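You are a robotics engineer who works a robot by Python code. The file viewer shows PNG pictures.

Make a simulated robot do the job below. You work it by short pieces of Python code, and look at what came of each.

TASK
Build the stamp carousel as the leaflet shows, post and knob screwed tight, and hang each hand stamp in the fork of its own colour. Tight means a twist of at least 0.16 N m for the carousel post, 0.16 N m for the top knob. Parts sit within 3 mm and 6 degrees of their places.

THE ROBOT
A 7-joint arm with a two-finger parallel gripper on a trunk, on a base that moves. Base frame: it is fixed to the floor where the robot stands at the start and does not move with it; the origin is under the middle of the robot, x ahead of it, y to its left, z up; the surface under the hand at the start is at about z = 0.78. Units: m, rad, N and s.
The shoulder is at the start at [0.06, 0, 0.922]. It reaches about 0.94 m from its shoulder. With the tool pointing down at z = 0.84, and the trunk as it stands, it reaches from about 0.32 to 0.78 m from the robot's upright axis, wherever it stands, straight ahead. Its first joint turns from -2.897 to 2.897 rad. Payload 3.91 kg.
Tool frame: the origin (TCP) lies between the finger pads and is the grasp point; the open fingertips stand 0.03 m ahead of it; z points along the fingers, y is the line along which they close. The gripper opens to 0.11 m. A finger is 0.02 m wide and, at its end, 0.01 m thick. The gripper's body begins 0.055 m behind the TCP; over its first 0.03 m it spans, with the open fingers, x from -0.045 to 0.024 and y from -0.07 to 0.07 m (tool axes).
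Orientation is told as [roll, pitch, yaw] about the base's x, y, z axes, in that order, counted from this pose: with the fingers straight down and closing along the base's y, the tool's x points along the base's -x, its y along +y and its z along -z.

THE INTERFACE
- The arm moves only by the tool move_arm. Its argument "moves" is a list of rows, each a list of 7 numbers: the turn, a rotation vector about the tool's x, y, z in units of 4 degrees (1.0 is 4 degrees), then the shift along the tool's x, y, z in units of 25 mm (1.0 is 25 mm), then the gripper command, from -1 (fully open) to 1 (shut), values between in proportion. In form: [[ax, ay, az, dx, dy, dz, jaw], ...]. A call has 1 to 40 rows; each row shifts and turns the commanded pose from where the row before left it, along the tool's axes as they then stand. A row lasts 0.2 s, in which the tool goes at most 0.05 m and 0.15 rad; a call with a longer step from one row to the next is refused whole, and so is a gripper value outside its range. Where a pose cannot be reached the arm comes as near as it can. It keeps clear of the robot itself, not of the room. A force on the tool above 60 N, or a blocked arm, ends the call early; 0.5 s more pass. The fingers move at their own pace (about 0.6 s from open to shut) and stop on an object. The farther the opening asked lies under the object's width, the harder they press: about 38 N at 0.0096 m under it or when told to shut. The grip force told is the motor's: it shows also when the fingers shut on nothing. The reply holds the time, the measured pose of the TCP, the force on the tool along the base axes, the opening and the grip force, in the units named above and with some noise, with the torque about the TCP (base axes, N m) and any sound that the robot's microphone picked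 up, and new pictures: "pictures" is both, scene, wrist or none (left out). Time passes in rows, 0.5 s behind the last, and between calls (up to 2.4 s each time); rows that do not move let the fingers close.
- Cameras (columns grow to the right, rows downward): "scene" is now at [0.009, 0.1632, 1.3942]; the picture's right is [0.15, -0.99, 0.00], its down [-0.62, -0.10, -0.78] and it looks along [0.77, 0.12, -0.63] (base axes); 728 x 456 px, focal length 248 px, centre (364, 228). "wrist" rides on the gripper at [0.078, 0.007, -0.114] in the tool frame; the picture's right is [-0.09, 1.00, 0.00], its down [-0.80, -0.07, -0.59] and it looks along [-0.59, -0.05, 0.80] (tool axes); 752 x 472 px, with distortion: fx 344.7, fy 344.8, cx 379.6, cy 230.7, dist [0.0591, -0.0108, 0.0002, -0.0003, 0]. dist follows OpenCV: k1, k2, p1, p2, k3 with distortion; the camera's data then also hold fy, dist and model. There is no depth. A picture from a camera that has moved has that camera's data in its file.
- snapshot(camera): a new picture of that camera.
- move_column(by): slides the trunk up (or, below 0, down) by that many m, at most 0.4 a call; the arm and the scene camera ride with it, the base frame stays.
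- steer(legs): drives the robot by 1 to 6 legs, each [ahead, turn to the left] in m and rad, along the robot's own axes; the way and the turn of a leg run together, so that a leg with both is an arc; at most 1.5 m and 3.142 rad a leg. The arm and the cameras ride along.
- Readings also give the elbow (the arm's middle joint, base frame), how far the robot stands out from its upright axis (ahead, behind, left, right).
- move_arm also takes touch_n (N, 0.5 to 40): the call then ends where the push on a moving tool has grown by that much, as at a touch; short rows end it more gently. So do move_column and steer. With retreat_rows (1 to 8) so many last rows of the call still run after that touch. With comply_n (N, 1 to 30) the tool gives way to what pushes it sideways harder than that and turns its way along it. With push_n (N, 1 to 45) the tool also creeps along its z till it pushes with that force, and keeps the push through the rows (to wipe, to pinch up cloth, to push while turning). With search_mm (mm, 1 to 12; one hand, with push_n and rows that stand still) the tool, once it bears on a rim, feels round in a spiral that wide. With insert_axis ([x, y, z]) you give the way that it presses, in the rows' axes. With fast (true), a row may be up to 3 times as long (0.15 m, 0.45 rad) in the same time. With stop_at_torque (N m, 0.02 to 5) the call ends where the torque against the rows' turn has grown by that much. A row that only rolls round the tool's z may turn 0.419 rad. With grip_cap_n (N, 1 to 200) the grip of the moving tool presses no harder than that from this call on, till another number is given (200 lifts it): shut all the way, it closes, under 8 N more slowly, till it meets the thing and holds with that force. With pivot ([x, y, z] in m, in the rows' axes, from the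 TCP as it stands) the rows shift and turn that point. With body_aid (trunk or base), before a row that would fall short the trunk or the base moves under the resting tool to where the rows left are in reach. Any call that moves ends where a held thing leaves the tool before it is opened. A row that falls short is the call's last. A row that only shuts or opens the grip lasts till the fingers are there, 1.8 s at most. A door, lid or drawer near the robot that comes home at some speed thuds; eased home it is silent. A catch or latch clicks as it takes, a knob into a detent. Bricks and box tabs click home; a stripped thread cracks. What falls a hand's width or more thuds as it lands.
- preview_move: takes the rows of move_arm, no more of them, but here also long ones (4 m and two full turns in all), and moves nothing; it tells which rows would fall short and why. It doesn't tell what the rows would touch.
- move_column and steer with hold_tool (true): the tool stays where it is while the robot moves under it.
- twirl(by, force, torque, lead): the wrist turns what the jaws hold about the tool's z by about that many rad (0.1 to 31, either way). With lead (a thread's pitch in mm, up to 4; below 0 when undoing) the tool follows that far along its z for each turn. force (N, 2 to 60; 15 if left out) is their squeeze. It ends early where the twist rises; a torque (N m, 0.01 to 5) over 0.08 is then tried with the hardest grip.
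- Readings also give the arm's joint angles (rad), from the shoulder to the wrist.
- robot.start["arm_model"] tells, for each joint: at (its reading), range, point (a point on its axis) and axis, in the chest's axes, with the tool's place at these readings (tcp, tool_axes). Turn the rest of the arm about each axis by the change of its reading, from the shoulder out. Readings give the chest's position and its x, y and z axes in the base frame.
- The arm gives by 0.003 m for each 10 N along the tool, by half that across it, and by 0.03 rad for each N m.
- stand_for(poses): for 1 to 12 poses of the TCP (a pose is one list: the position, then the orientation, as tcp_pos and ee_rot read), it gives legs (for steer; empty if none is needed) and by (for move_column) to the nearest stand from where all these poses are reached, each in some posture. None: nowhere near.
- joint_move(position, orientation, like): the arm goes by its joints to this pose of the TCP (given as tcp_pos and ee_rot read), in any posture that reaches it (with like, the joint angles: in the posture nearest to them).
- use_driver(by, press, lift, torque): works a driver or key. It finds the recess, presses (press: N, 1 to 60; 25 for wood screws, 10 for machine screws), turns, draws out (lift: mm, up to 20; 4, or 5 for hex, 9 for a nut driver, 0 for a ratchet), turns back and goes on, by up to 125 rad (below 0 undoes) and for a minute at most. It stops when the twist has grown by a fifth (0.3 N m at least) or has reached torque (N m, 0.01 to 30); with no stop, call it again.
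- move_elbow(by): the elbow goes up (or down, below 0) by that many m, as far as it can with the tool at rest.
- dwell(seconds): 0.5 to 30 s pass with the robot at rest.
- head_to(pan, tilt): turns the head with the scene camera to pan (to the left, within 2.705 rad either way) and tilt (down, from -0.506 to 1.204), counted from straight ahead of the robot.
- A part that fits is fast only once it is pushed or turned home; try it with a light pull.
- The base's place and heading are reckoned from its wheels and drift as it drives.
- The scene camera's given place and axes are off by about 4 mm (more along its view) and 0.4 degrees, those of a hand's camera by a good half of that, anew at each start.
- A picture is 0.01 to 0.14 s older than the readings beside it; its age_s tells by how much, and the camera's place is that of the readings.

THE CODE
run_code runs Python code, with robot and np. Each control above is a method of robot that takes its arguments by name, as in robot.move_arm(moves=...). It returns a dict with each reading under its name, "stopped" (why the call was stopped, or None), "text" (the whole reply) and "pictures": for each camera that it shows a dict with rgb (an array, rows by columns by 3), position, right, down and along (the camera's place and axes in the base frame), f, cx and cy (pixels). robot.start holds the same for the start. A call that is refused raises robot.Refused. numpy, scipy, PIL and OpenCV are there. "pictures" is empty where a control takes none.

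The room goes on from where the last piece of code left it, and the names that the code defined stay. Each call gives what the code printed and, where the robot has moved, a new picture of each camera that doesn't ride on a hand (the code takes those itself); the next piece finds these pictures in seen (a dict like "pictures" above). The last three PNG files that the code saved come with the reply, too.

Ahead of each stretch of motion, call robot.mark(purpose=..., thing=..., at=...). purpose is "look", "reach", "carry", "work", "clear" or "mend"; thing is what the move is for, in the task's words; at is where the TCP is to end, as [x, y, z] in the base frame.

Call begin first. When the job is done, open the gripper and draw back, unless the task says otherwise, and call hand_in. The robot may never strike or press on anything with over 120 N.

Request:
begin()

```text
The code runs in /workdir/runs/start0.
clock: 0.0
tcp_pos: [0.3938, -0.1202, 1.0204]
ee_rot: [-0.001, 0.0, 0.0]
wrist_force: [-0.2, -0.1, 0.0]
wrist_torque: [0.0, 0.04, -0.01]
width: 0.1098
finger_force: 0.0
joint angles: [0.223, -0.068, -0.119, 1.974, -0.009, 1.236, -0.337]
elbow: [0.0705, -0.0063, 1.3033]
trunk travel left (down, up): [-0.367, 0.243]
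robot x, y, heading: [-0.0001, 0.0004, 0.002]
stands out: [0.443, 0.25, 0.258, 0.258]
chest position: [0.0001, -0.0001, 0.9214]
chest axes: [[1.0, 0.0, 0.0], [0.0, 1.0, 0.0], [0.0, 0.0, 1.0]]
head pan, tilt: [0.152, 0.684]
at 0 s; pictures: scene
```

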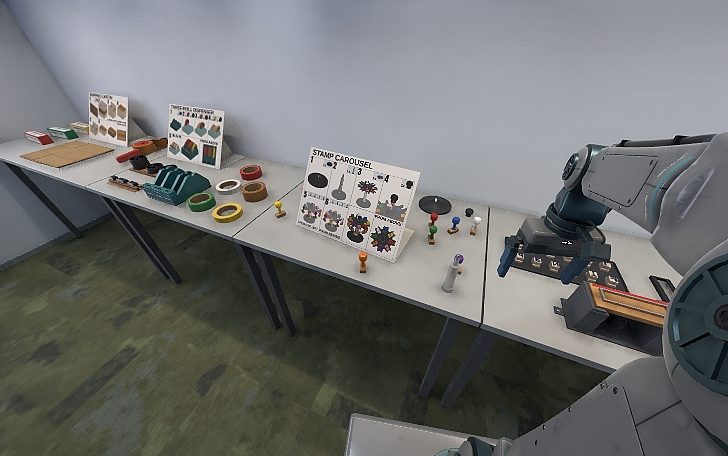

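```python
import json, cv2
from PIL import Image
print(robot.start.keys())
print(robot.start['arm_model'])
s=robot.snapshot(camera='scene'); print(s['text'])
p=s['pictures']['scene']; print({k:v for k,v in p.items() if k!='rgb'})
def crop(p,x0,y0,x1,y1,k,name):
    im=Image.fromarray(p['rgb'] if isinstance(p,dict) else p).crop((x0,y0,x1,y1)); im=im.resize((int(im.width*k),int(im.height*k)),Image.BICUBIC); im.save(name)
crop(p,260,130,510,310,5,'a.png')
S0=p
w=robot.snapshot(camera='wrist')['pictures']['wrist']; print({k:v for k,v in w.items() if k!='rgb'})
Image.fromarray(w['rgb']).save('w.png')
```

```text
dict_keys(['stopped', 'text', 'clock', 'tcp_pos', 'ee_rot', 'wrist_force', 'wrist_torque', 'width', 'finger_force', 'joint angles', 'elbow', 'trunk travel left (down, up)', 'robot x, y, heading', 'stands out', 'chest position', 'chest axes', 'head pan, tilt', 'pictures', 'arm_model'])
{'at': [0.22288, -0.06824, -0.11798, 1.97414, -0.00873, 1.23534, -0.33755], 'range': [[-2.86234, 2.86234], [-1.46608, 2.05949], [-2.56563, 2.56563], [0.03491, 2.56563], [-2.86234, 2.86234], [-2.00713, 2.00713], [-3.00197, 3.00197]], 'point': [[0.06, 0.0, -0.1599], [0.06, 0.0, 0.0001], [0.0524, 0.0017, 0.1138], [0.0702, -0.0069, 0.3817], [0.1816, -0.0464, 0.3805], [0.3937, -0.1209, 0.3022], [0.3937, -0.1209, 0.2322]], 'axis': [[0.0, 0.0, -1.0], [0.221, 0.9753, 0.0], [-0.0666, 0.015, 0.9977], [0.334, 0.9425, 0.0081], [0.8909, -0.3129, -0.3293], [0.3313, 0.9435, -0.0001], [-0.0001, 0.0, -1.0]], 'slides': [False, False, False, False, False, False, False], 'tcp': [0.3936, -0.1209, 0.0972], 'tool_axes': [[-1.0, 0.0001, 0.0001], [0.0001, 1.0, 0.0], [-0.0001, 0.0, -1.0]]}
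taken
{'position': array([0.009 , 0.1632, 1.3942]), 'right': array([ 0.1511, -0.9885,  0.    ]), 'down': array([-0.6243, -0.0955, -0.7753]), 'along': array([ 0.7664,  0.1171, -0.6316]), 'f': 247.5, 'cx': 364.0, 'cy': 228.0, 'age_s': 0.096}
{'position': array([ 0.315 , -0.1146,  1.133 ]), 'right': array([ 8.93e-02,  9.96e-01, -3.00e-04]), 'down': array([ 0.8014, -0.0716,  0.5939]), 'along': array([ 0.5914, -0.0534, -0.8046]), 'f': 344.7, 'cx': 379.6, 'cy': 230.7, 'fy': 344.8, 'dist': array([ 0.0591, -0.0108,  0.0002, -0.0003,  0.    ]), 'model': 'radial', 'age_s': 0.112}
at 0 s; pictures: a.png, w.png
```

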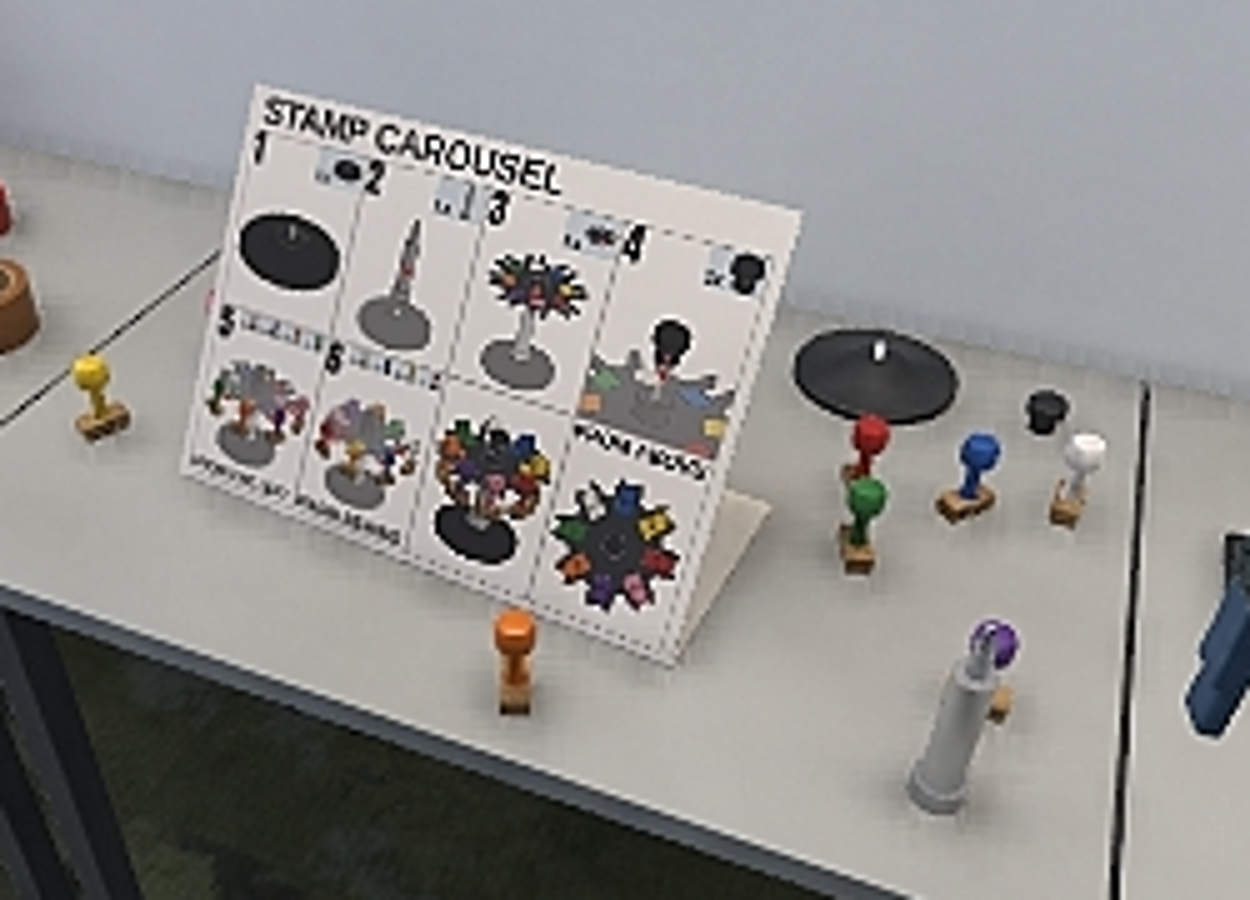

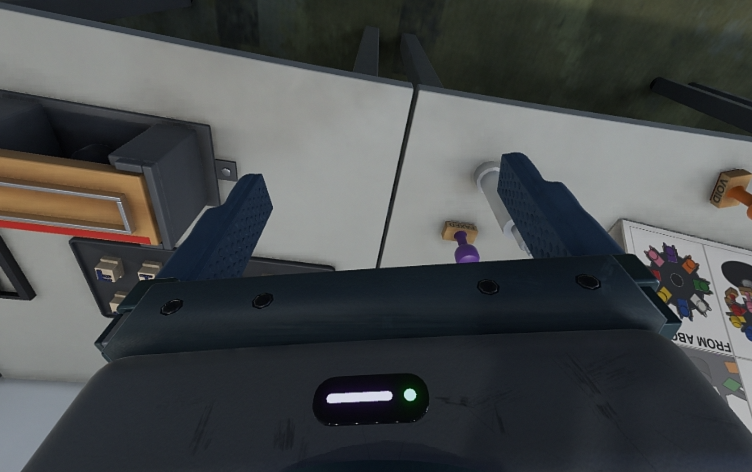

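```python
from scipy.spatial.transform import Rotation as Rot
def ray(p,u,v):
    if 'dist' in p:
        K=np.array([[p['f'],0,p['cx']],[0,p['fy'],p['cy']],[0,0,1]])
        x,y=cv2.undistortPoints(np.array([[[u,v]]],float),K,np.array(p['dist']))[0,0]
    else: x,y=(u-p['cx'])/p['f'],(v-p['cy'])/p['f']
    d=p['along']+x*p['right']+y*p['down']; return d/np.linalg.norm(d)
def hit(p,u,v,z=0.78):
    d=ray(p,u,v); return p['position']+d*(z-p['position'][2])/d[2]
def proj(p,X):
    X=np.atleast_2d(X)-p['position']; c=np.stack([X@p['right'],X@p['down'],X@p['along']],1)
    x=c[:,0]/c[:,2]; y=c[:,1]/c[:,2]
    if 'dist' in p:
        k1,k2,p1,p2,k3=p['dist']; r2=x*x+y*y; g=1+k1*r2+k2*r2**2
        x,y=x*g+2*p1*x*y+p2*(r2+2*x*x),y*g+p1*(r2+2*y*y)+2*p2*x*y
    return np.stack([p['cx']+p['f']*x,p['cy']+p.get('fy',p['f'])*y],1)
np.set_printoptions(precision=4,suppress=True)
for n,(u,v) in dict(base=(876,378),knob=(1042,425),red=(860,475),green=(857,560),blue=(965,508),white=(1066,512),post=(937,795),purple=(995,712),orange=(515,700),yellow=(103,428),lfL=(182,472),lfR=(674,665),lfRb=(770,510),edge1=(0,582),edge2=(900,895),seam1=(1146,382),seam2=(1115,895),seamL=(0,425),seamL2=(220,252)).items():
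    print(n,hit(S0,260+u/5-.5,130+v/5-.5))
def avg(cam,n=8):
    ps=[robot.snapshot(camera=cam)['pictures'][cam] for i in range(n)]
    q=dict(ps[-1]); q['rgb']=np.mean([x['rgb'].astype(float) for x in ps],0).round().astype(np.uint8)
    for k in ['position','right','down','along']: q[k]=np.mean([x[k] for x in ps],0)
    return q
S0=avg('scene')
crop(S0,290,140,430,270,8,'a.png')
print(robot.snapshot(camera='scene').keys())
```

```text
base [ 0.9605 -0.0084  0.78  ]
knob [ 0.9094 -0.1418  0.78  ]
red [0.817  0.0136 0.78  ]
green [0.7137 0.0217 0.78  ]
blue [ 0.7873 -0.0643  0.78  ]
white [ 0.7941 -0.1407  0.78  ]
post [ 0.506  -0.0143  0.78  ]
purple [ 0.5787 -0.0582  0.78  ]
orange [0.5419 0.2496 0.78  ]
yellow [0.7858 0.6382 0.78  ]
lfL [0.7388 0.551  0.78  ]
lfR [0.5885 0.1489 0.78  ]
lfRb [0.762  0.0849 0.78  ]
edge1 [0.5962 0.6344 0.78  ]
edge2 [0.4325 0.0134 0.78  ]
seam1 [ 0.9901 -0.2435  0.78  ]
seam2 [ 0.4508 -0.1059  0.78  ]
seamL [0.7768 0.7257 0.78  ]
seamL2 [1.0956 0.645  0.78  ]
dict_keys(['stopped', 'text', 'taken', 'pictures'])
at 0 s; pictures: a.png
```

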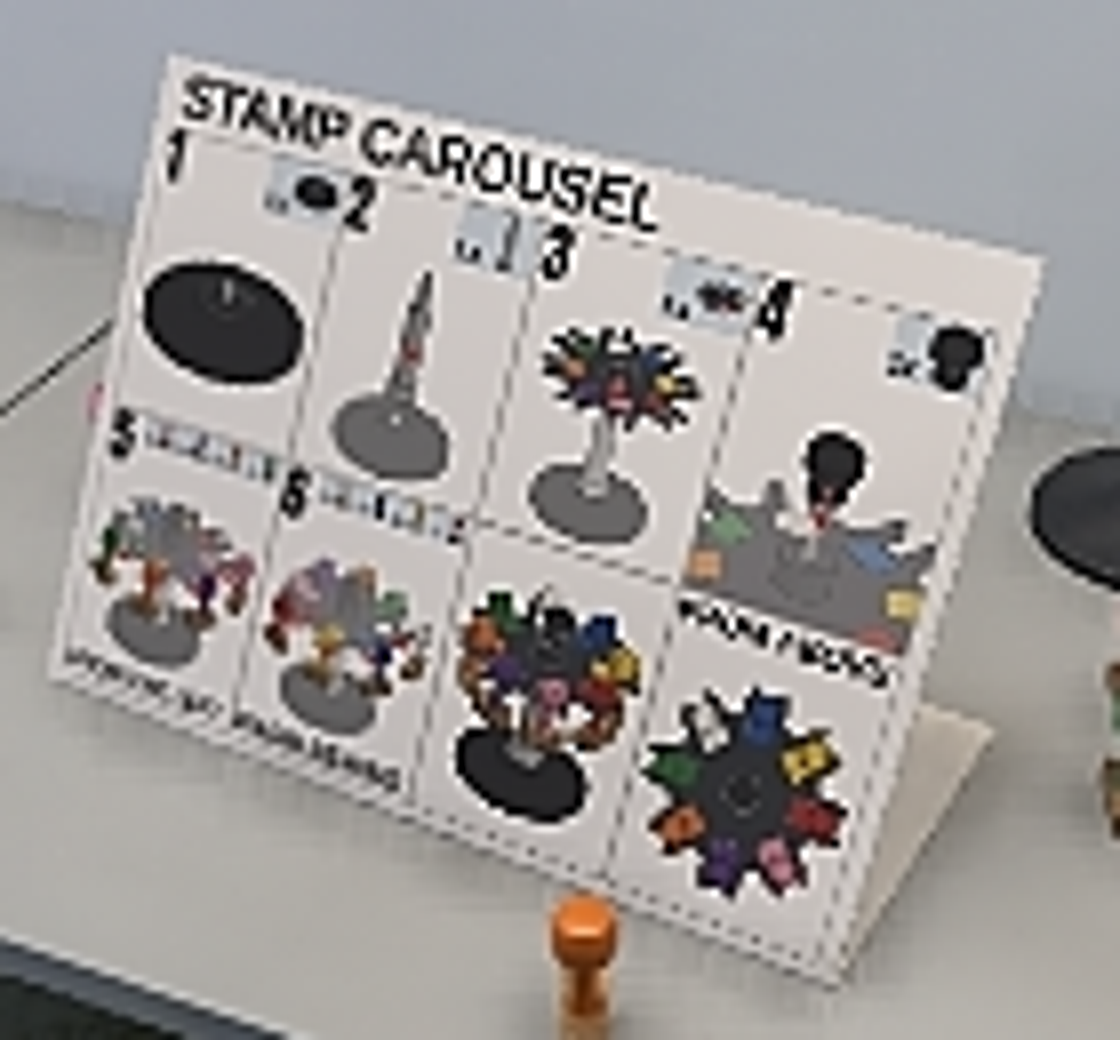

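```python
crop(S0,0,130,320,350,4,'a.png')
crop(S0,320,280,728,456,3,'b.png')
crop(S0,400,180,500,305,9,'c.png')
```

```text
at 0 s; pictures: a.png, b.png, c.png
```

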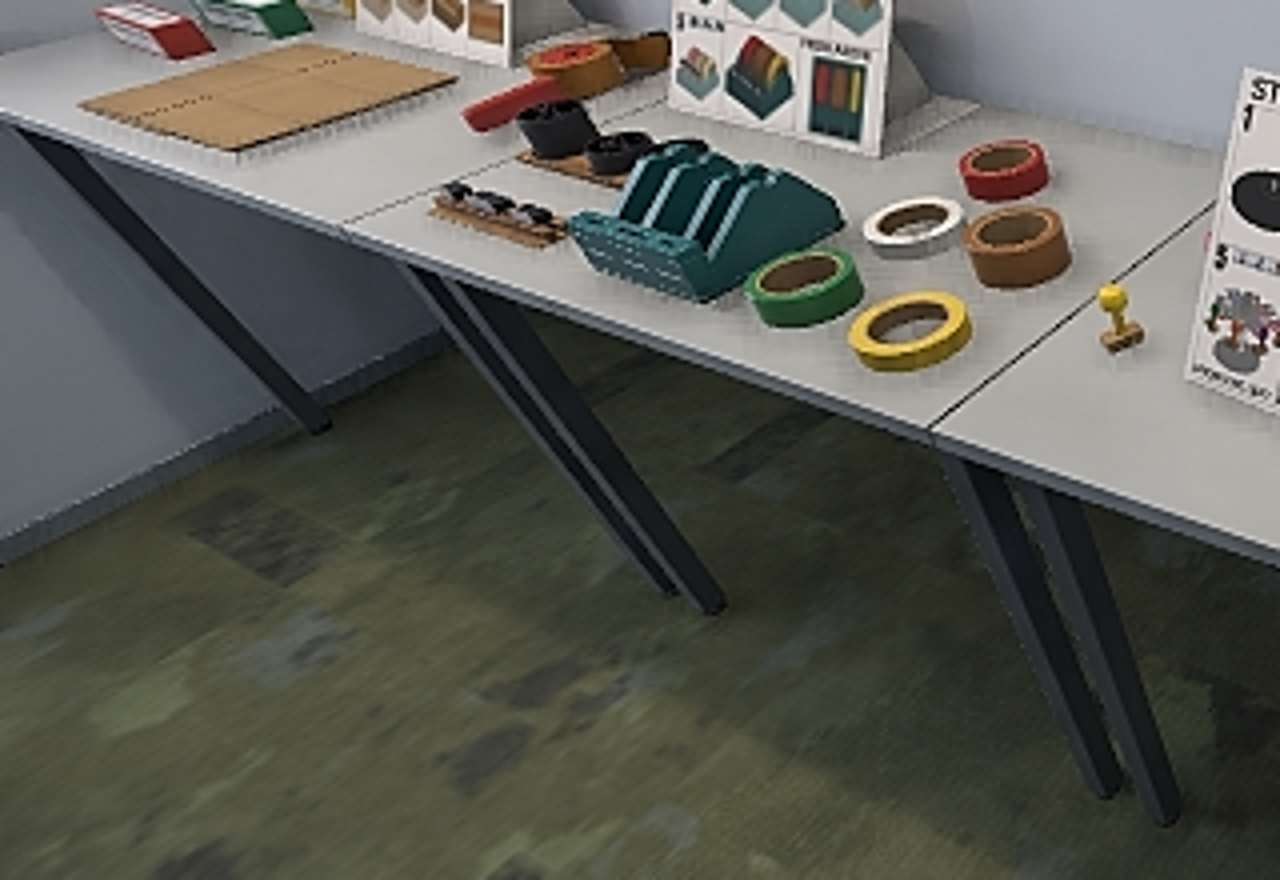

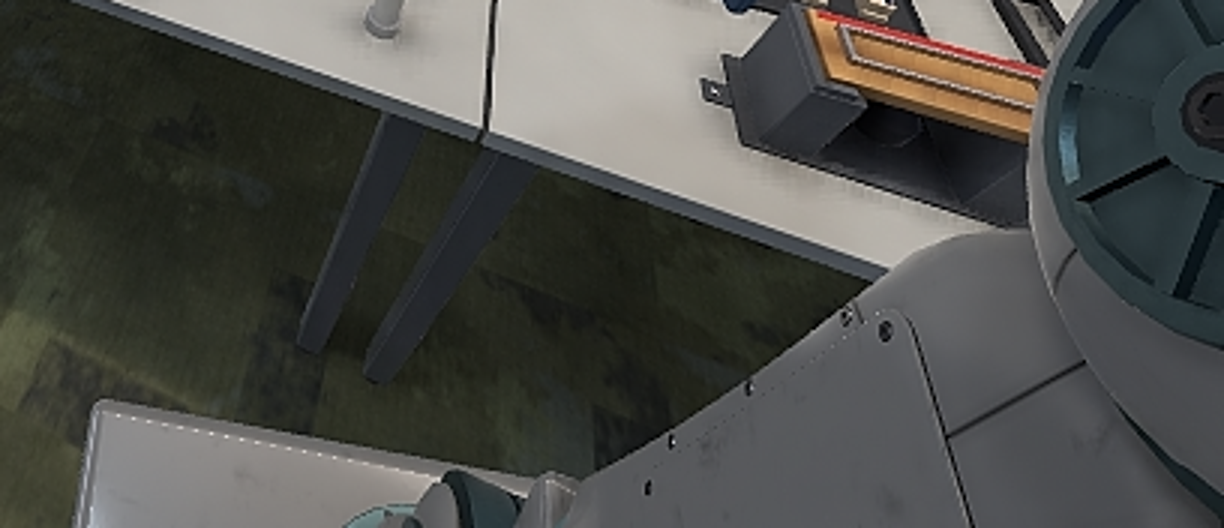

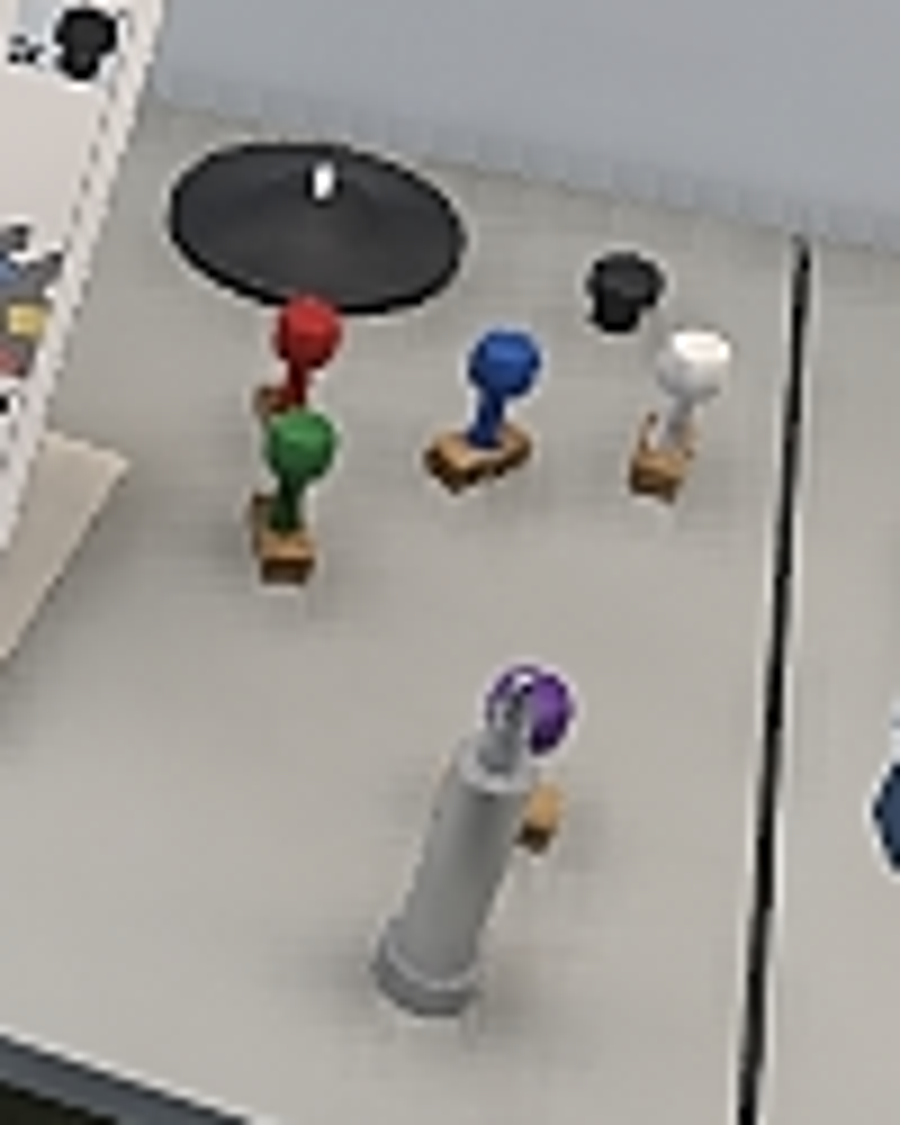

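```python
e1=hit(S0,930/4,130+428/4); e2=hit(S0,320+484/3,280+131/3); print(e1,e2)
tt=(e1-e2); tt/=np.linalg.norm(tt); nn=np.array([tt[1],-tt[0],0]); print(nn,tt,np.arctan2(nn[1],nn[0]))
def dt(P): return np.array([P@nn,P@tt,P[2]])
def xy(d,t,z=0): return d*nn+t*tt+np.array([0,0,z])
print('edge',dt(e1),dt(e2))
print('legs',dt(hit(S0,1168/4,130+822/4,0)),dt(hit(S0,320+310/3,280+348/3,0)),dt(hit(S0,320+377/3,280+380/3,0)))
print('back',dt(hit(S0,400+800/9,180+238/9)),dt(hit(S0,1000/4,130+105/4)))
for z in (0.2,0.3,0.4): print('basecorner',hit(S0,320+97/3,280+402/3,z))
L=hit(S0,290+48/8-.5,140+678/8-.5);R=hit(S0,290+836/8-.5,140+988/8-.5); e=(L-R)/np.linalg.norm(L-R); print('lf',dt(L),dt(R),np.linalg.norm(L-R))
for B,(u,v) in ((L,(170,55)),(R,(1044,258))):
    d=ray(S0,290+u/8-.5,140+v/8-.5); s=((B-S0['position'])@e)/(d@e); T=S0['position']+s*d; print(T,dt(T),np.linalg.norm(T-B))
    for z in (1.0,1.03,1.06): print('  ',dt(hit(S0,290+u/8-.5,140+v/8-.5,z)))
def height(p,P,u,v):
    zs=np.linspace(0.78,1.1,641); q=proj(p,np.c_[np.full(641,P[0]),np.full(641,P[1]),zs]); e=np.linalg.norm(q-[u,v],axis=1); return zs[e.argmin()],e.min()
c=lambda u,v:(400+u/9-.5,180+v/9-.5)
P=hit(S0,*c(427,980)); print('post',P,height(S0,P,*c(498,760)),height(S0,P,*c(523,682)))
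P=hit(S0,*c(478,460)); print('blue',P,height(S0,P,*c(506,345)))
print('base',hit(S0,*c(168,215),0.785),hit(S0,*c(467,240),0.785))
print(robot.stand_for(poses=[[0.96,-0.008,0.95,0,0,0],[0.91,-0.14,0.83,0,0,0],[0.786,0.638,0.87,0,0,0]])['text'])
```

```text
[0.6266 0.7579 0.78  ] [ 0.4026 -0.093   0.78  ]
[ 0.967  -0.2546  0.    ] [0.2546 0.967  0.    ] -0.257443938303708
edge [0.413  0.8924 0.78  ] [0.413  0.0126 0.78  ]
legs [0.4623 0.8312 0.    ] [0.4649 0.0612 0.    ] [ 0.4638 -0.0456  0.    ]
back [1.0152 0.0156 0.78  ] [1.018  1.3736 0.78  ]
basecorner [0.2943 0.2536 0.2   ]
basecorner [0.2704 0.246  0.3   ]
basecorner [0.2465 0.2385 0.4   ]
lf [0.5716 0.7211 0.78  ] [0.5286 0.294  0.78  ] 0.4291676500792852
[0.88   0.498  1.0458] [0.7242 0.7057 1.0458] 0.30688203780232837
   [0.8237 0.7774 1.    ]
   [0.7585 0.7304 1.03  ]
   [0.6934 0.6834 1.06  ]
[0.7218 0.099  1.0498] [0.6728 0.2795 1.0498] 0.3062318788227156
   [0.7748 0.2968 1.    ]
   [0.7133 0.2864 1.03  ]
   [0.6519 0.276  1.06  ]
post [ 0.5064 -0.0145  0.78  ] (np.float64(0.8875000000000001), np.float64(0.43329150025707264)) (np.float64(0.921), np.float64(0.6010051782065203))
blue [ 0.7904 -0.0651  0.78  ] (np.float64(0.8410000000000001), np.float64(0.6338763164470808))
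base [0.9555 0.0646 0.785 ] [ 0.9553 -0.0786  0.785 ]
legs: [[0.0, 0.405], [0.5712, 0.0], [0.0, -0.405]]
by: -0.1
at 0 s; pictures: scene
```

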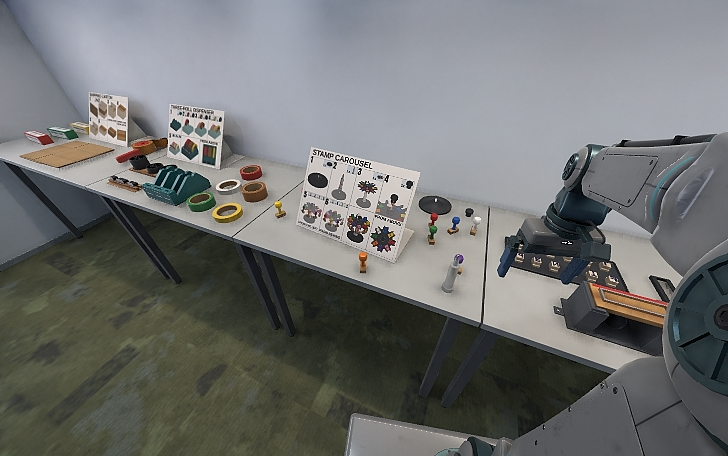

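```python
from scipy.optimize import least_squares
AM=robot.start['arm_model']; q_at=np.array(AM['at']); rng=np.array(AM['range']); PT=np.array(AM['point']); AX=np.array(AM['axis']); AX/=np.linalg.norm(AX,axis=1)[:,None]
R0=np.diag([-1.,1,-1])
def fk(q):
    R=np.eye(3); t=np.zeros(3); pts=[]
    for i in range(7):
        pts.append(R@PT[i]+t)
        Ri=Rot.from_rotvec(AX[i]*(q[i]-q_at[i])).as_matrix()
        t=t+R@(PT[i]-Ri@PT[i]); R=R@Ri
    return R@np.array(AM['tcp'])+t, R@np.array(AM['tool_axes']).T, np.array(pts)
def RR(rpy): return Rot.from_euler('xyz',rpy).as_matrix()@R0
def rpy_of(R): return Rot.from_matrix(R@R0).as_euler('xyz')
def ik(P,R,q0=None):
    q0=q_at.copy() if q0 is None else np.array(q0)
    def f(q):
        p,r,_=fk(q); return np.r_[p-P,0.2*Rot.from_matrix(r@R.T).as_rotvec(),1e-4*(q-q0)]
    s=least_squares(f,np.clip(q0,rng[:,0]+1e-3,rng[:,1]-1e-3),bounds=(rng[:,0],rng[:,1])); return s.x,np.linalg.norm(s.fun[:6])
for zc in (1.0,1.08,1.16):
  for z in (0.82,0.86,0.96,1.1):
    ok=[]
    for r in np.arange(0.1,0.8,0.01):
        q,e=ik(np.array([0.06+r,0,z-zc]),RR([0,0,0]),[0,0.3,0,1.5,0,1.2,0])
        if e<1e-3: ok.append(round(r,2))
    print(zc,z,ok[0],ok[-1],len(ok))
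```

```text
1.0 0.82 0.28 0.73 46
1.0 0.86 0.28 0.73 46
1.0 0.96 0.23 0.71 49
1.0 1.1 0.1 0.66 57
1.08 0.82 0.28 0.73 46
1.08 0.86 0.28 0.73 46
1.08 0.96 0.27 0.73 47
1.08 1.1 0.17 0.69 53
1.16 0.82 0.25 0.72 48
1.16 0.86 0.27 0.72 46
1.16 0.96 0.28 0.73 46
1.16 1.1 0.24 0.72 49
at 0 s; pictures: none, as the robot has not moved
```

```python
def brief(r):
    global last
    last=r
    print('t',r['clock'],'tcp',np.array(r['tcp_pos']),'rot',np.array(r['ee_rot']),'F',r['wrist_force'],'T',r['wrist_torque'],'w',r['width'],'ff',r['finger_force'],'stop',r['stopped'])
    print('   q',r['joint angles'],'base',r['robot x, y, heading'],'chest',r['chest position'])
    return r
robot.mark(purpose='reach',thing='carousel post',at=list(xy(0.5,0.28,1.22)))
r=brief(robot.move_column(by=0.2))
th=np.arctan2(0.40,0.11)
r=brief(robot.steer(legs=[[0,th-0.2574-0.002],[np.hypot(0.11,0.40),0],[0,-th]]))
print(r['text'])
W1=avg('wrist'); Image.fromarray(W1['rgb'][::-1,::-1]).resize((1504,944),Image.BICUBIC).save('w.png')
S1=avg('scene')
```

```text
t 3.0 tcp [ 0.3942 -0.12    1.2204] rot [-0.001  0.     0.   ] F [0.0, 0.3, -0.6] T [0.01, 0.0, -0.03] w 0.1098 ff 0.1 stop None
   q [0.234, -0.068, -0.108, 1.976, -0.009, 1.234, -0.339] base [-0.0001, 0.0004, 0.002] chest [0.0, 0.0008, 1.1227]
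t 11.5 tcp [0.5564 0.1524 1.2191] rot [ 0.     0.    -0.245] F [-0.2, -0.4, -0.3] T [0.03, -0.01, 0.02] w 0.1098 ff 0.0 stop None
   q [0.232, -0.068, -0.108, 1.974, -0.009, 1.236, -0.337] base [0.1999, 0.3656, -0.25] chest [0.204, 0.3638, 1.1219]
clock: 11.5
tcp_pos: [0.5564, 0.1524, 1.2191]
ee_rot: [0.0, 0.0, -0.245]
wrist_force: [-0.2, -0.4, -0.3]
wrist_torque: [0.03, -0.01, 0.02]
width: 0.1098
finger_force: 0.0
joint angles: [0.232, -0.068, -0.108, 1.974, -0.009, 1.236, -0.337]
elbow: [0.2717, 0.342, 1.5021]
trunk travel left (down, up): [-0.567, 0.043]
robot x, y, heading: [0.1999, 0.3656, -0.25]
stands out: [0.443, 0.25, 0.258, 0.258]
chest position: [0.204, 0.3638, 1.1219]
chest axes: [[0.9704, -0.2415, 0.0], [0.2415, 0.9704, -0.0001], [0.0, 0.0001, 1.0]]
head pan, tilt: [0.152, 0.684]
at 12 s; pictures: scene, w.png
```

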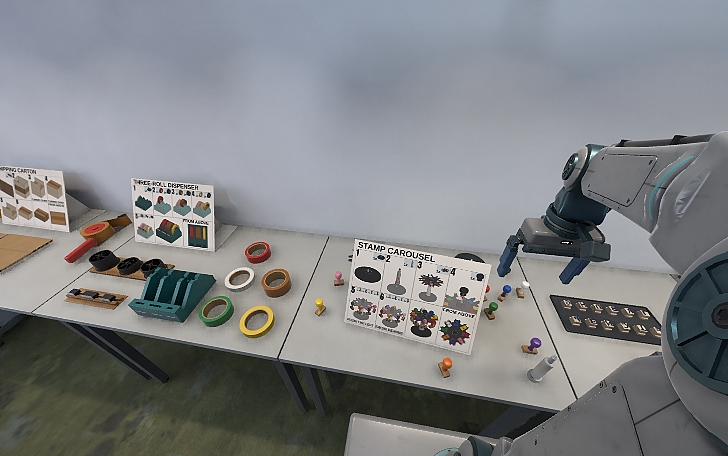

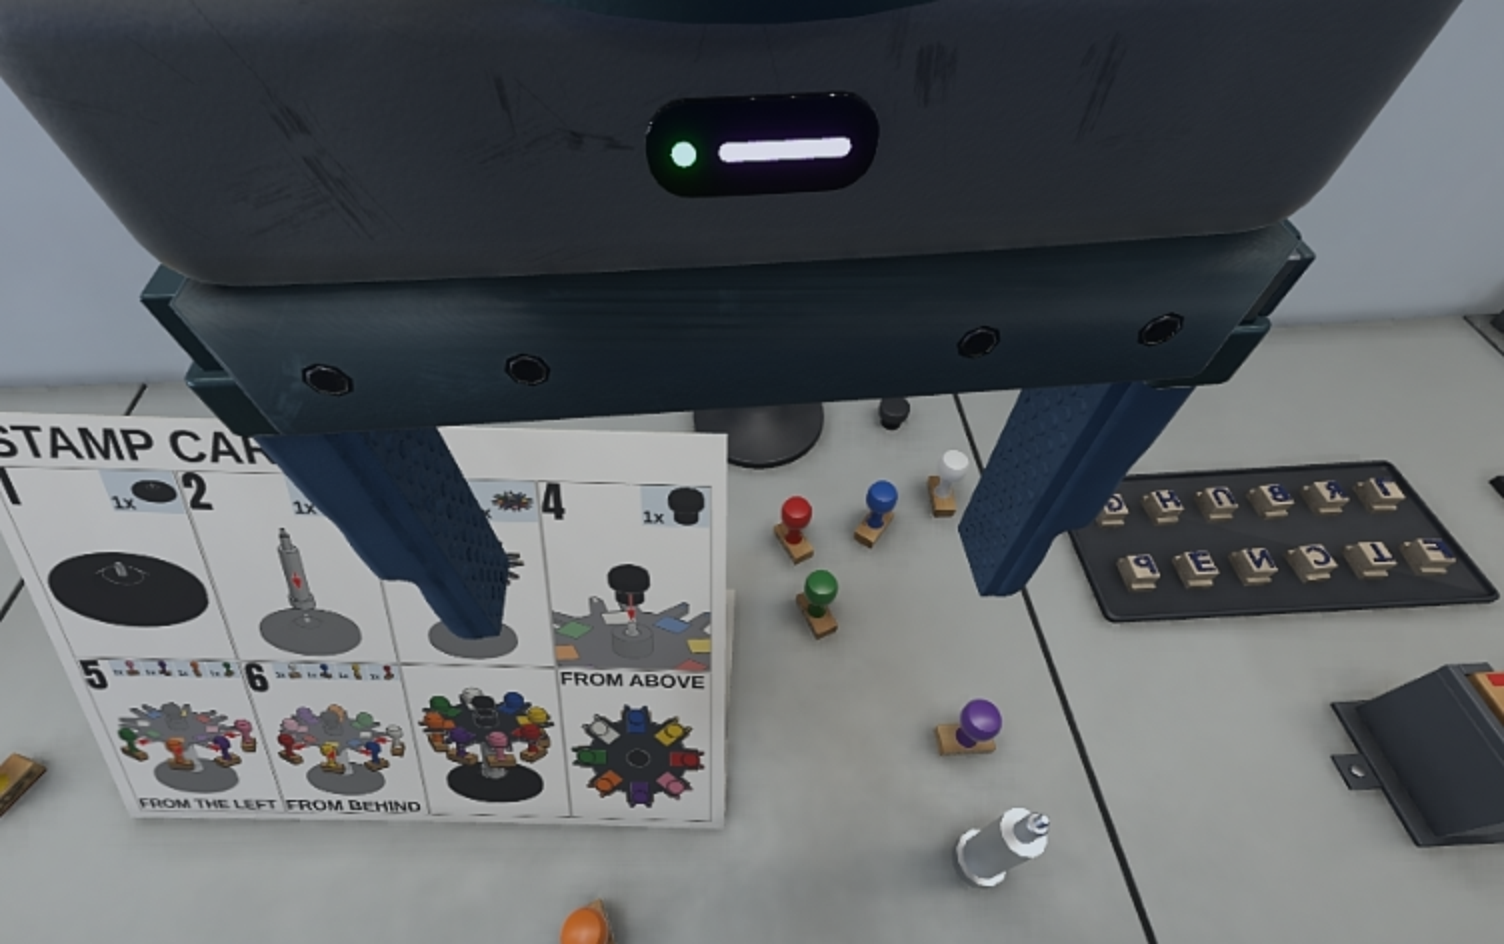

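```python
def wc(p,x0,y0,x1,y1,k,name):  # crop in the flipped (upright) picture
    crop(np.ascontiguousarray(p['rgb'][::-1,::-1]),x0,y0,x1,y1,k,name)
wc(W1,35,320,215,415,8,'a.png')
wc(W1,200,235,370,415,7,'b.png')
crop(S1,290,220,570,456,4.5,'c.png')
```

```text
at 12 s; pictures: a.png, b.png, c.png
```

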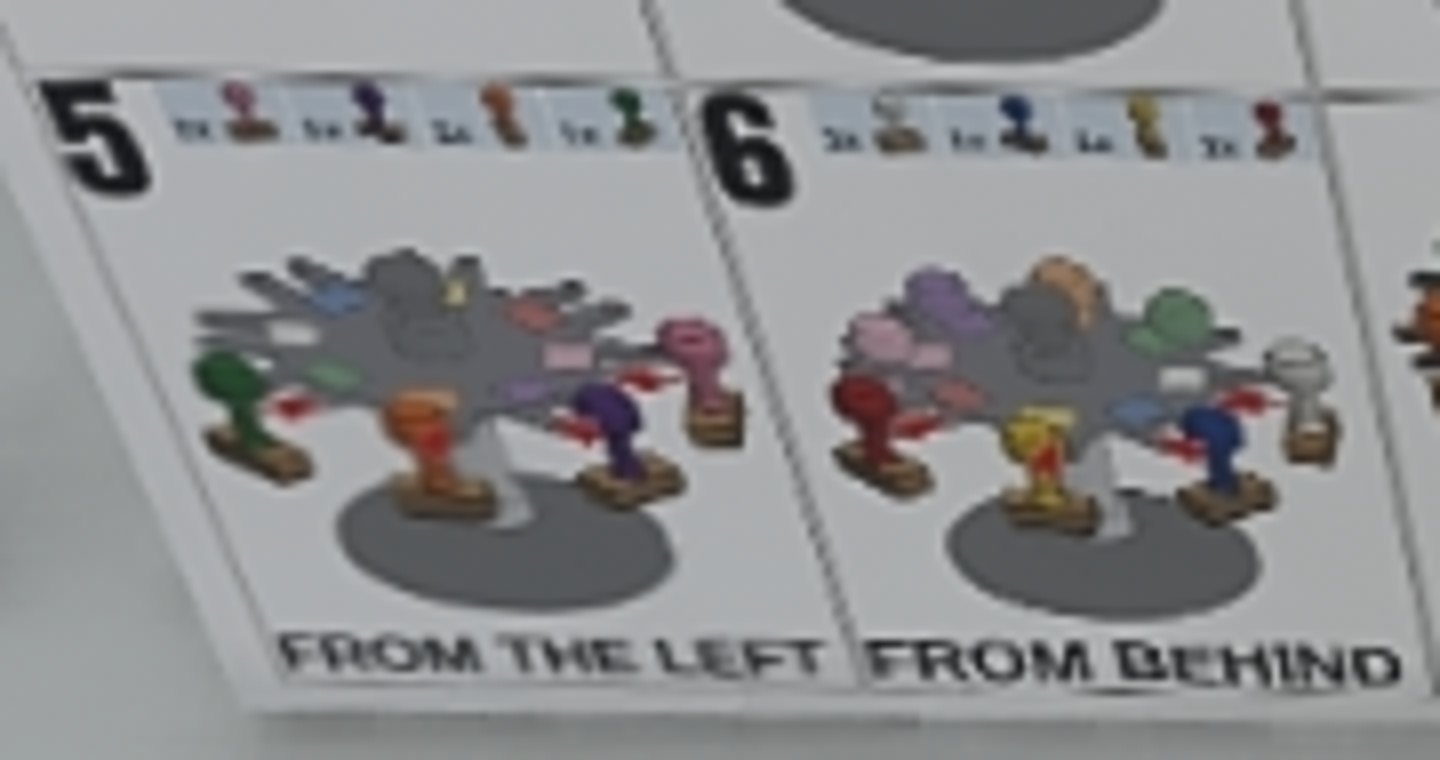

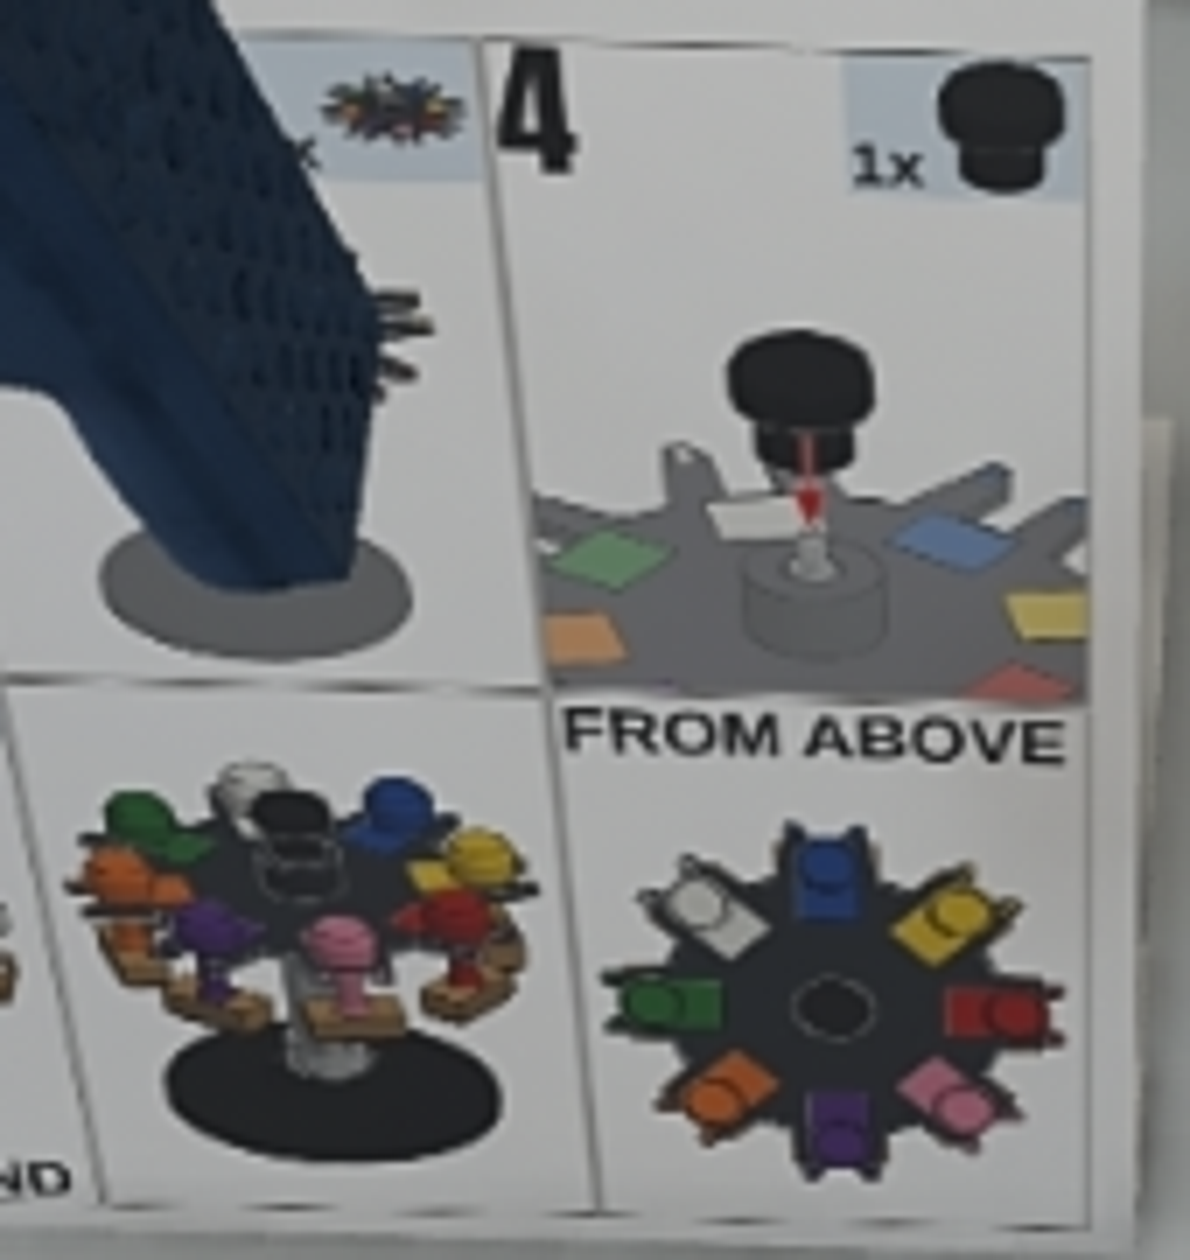

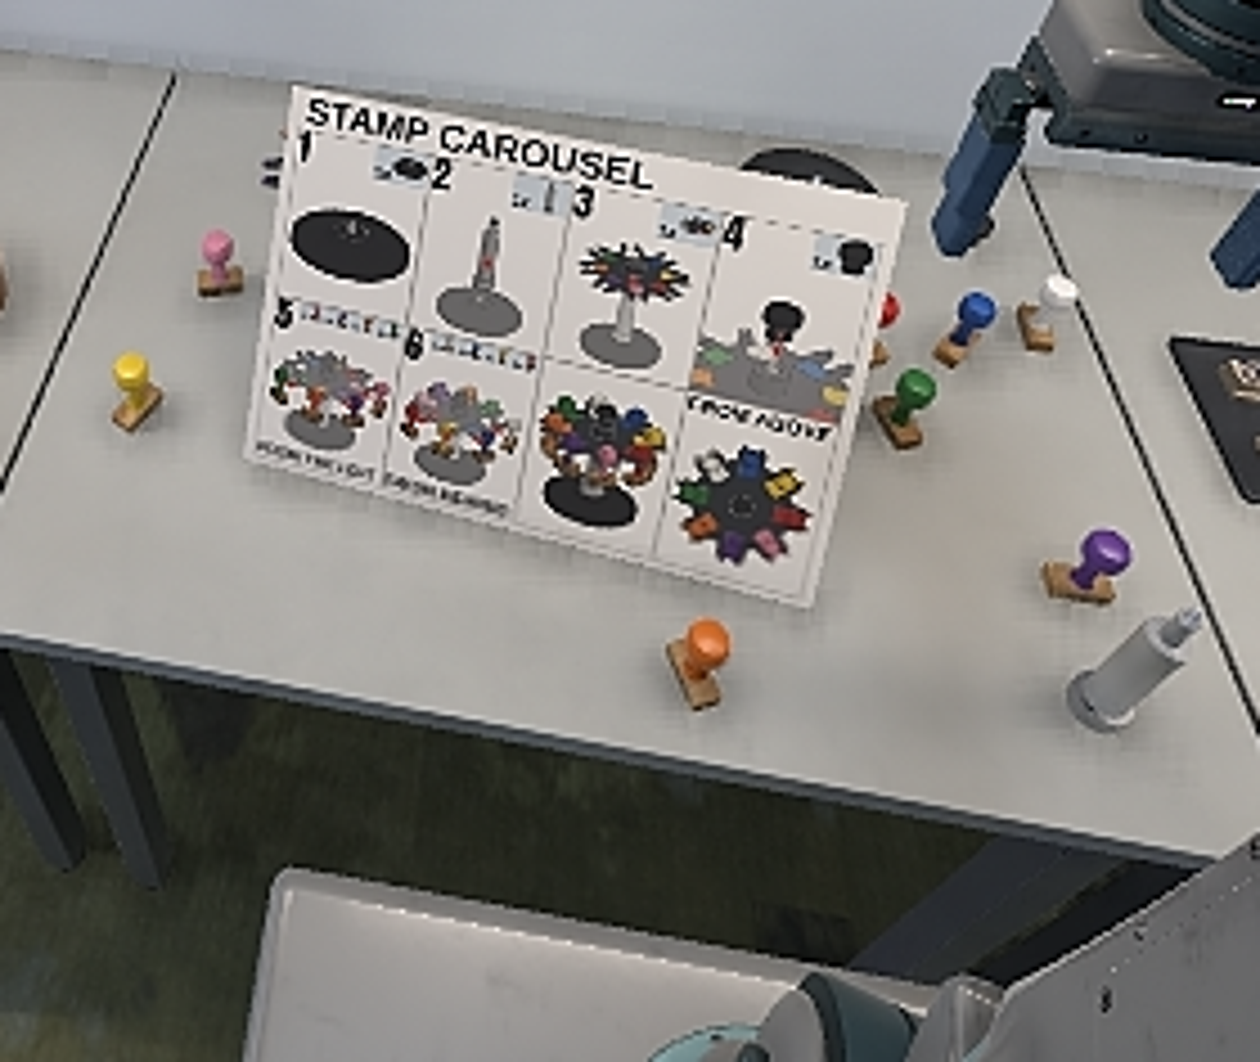

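```python
c=lambda u,v:(290+u/4.5-.5,220+v/4.5-.5)
for n,(u,v) in dict(fork=(265,172),pink=(220,283),yellow=(137,408),orange=(693,680),post=(1100,700),purple=(1078,584),green=(898,421),blue=(957,345),white=(1035,328),e1=(0,632),e2=(1200,852),bk1=(175,75),bk2=(1022,168)).items():
    print(n,dt(hit(S1,*c(u,v))))
print('leg',dt(hit(S1,*c(148,885),0)))
fl=lambda u,v,k=2,x0=0,y0=0:(751-(x0+u/k-.5),471-(y0+v/k-.5))
for n,(u,v) in dict(post=(984,855),purple=(965,741),green=(817,613),red=(794,543),blue=(874,527),white=(941,498),knob=(891,418),baseF=(760,467),baseR=(824,420)).items():
    print('W',n,dt(hit(W1,*fl(u,v))))
print('robot',dt(np.array(last['chest position'])))
wc(W1,380,190,560,460,5,'a.png')
```

```text
fork [0.8739 0.7663 0.78  ]
pink [0.7306 0.7771 0.78  ]
yellow [0.5947 0.8132 0.78  ]
orange [0.4568 0.3792 0.78  ]
post [0.4888 0.1116 0.78  ]
purple [0.5686 0.0996 0.78  ]
green [0.685  0.1987 0.78  ]
blue [0.7703 0.1322 0.78  ]
white [0.8002 0.06   0.78  ]
e1 [0.4091 0.8548 0.78  ]
e2 [0.4076 0.082  0.78  ]
bk1 [1.0031 0.8967 0.78  ]
bk2 [1.0054 0.0116 0.78  ]
leg [0.4546 0.8471 0.    ]
W post [0.4904 0.1194 0.78  ]
W purple [0.5666 0.1113 0.78  ]
W green [0.6809 0.2101 0.78  ]
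W red [0.7531 0.2216 0.78  ]
W blue [0.7652 0.1438 0.78  ]
W white [0.7937 0.0726 0.78  ]
W knob [0.9003 0.1001 0.78  ]
W baseF [0.845  0.2454 0.78  ]
W baseR [0.903  0.1717 0.78  ]
robot [0.1047 0.4038 1.1219]
at 12 s; pictures: a.png
```

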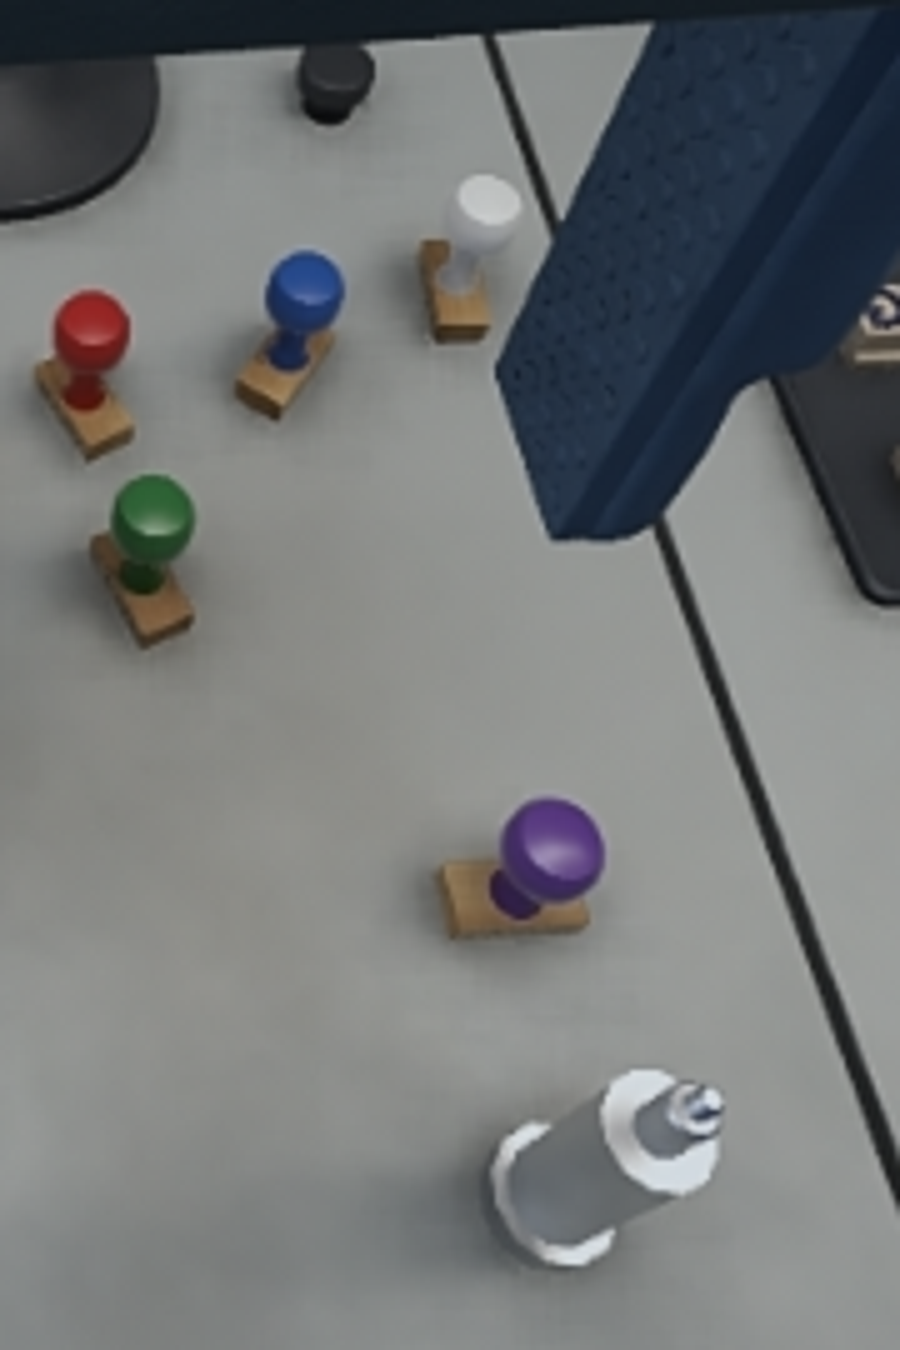

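```python
crop(S0,0,0,200,160,6,'a.png')
robot.mark(purpose='reach',thing='carousel post',at=list(xy(0.62,0.28,1.22)))
r=brief(robot.steer(legs=[[0.125,0]]))
robot.mark(purpose='look',thing='stamp carousel parts',at=list(r['tcp_pos']))
r=brief(robot.head_to(pan=-0.2,tilt=0.95))
W2=avg('wrist'); wc(W2,0,0,752,472,2,'w.png')
S2=avg('scene')
```

```text
t 13.0 tcp [0.6806 0.1228 1.2188] rot [ 0.     0.    -0.241] F [0.6, -0.6, 0.2] T [0.0, -0.01, 0.02] w 0.1098 ff 0.0 stop None
   q [0.232, -0.068, -0.108, 1.974, -0.009, 1.236, -0.337] base [0.3249, 0.3327, -0.241] chest [0.3256, 0.3336, 1.1222]
t 14.3 tcp [0.6789 0.1232 1.2197] rot [ 0.     0.    -0.241] F [0.0, -0.3, 0.7] T [0.0, 0.0, 0.0] w 0.1098 ff 0.1 stop None
   q [0.232, -0.068, -0.108, 1.974, -0.009, 1.236, -0.337] base [0.325, 0.3326, -0.241] chest [0.3252, 0.3337, 1.1222]
at 14 s; pictures: scene, a.png, w.png
```

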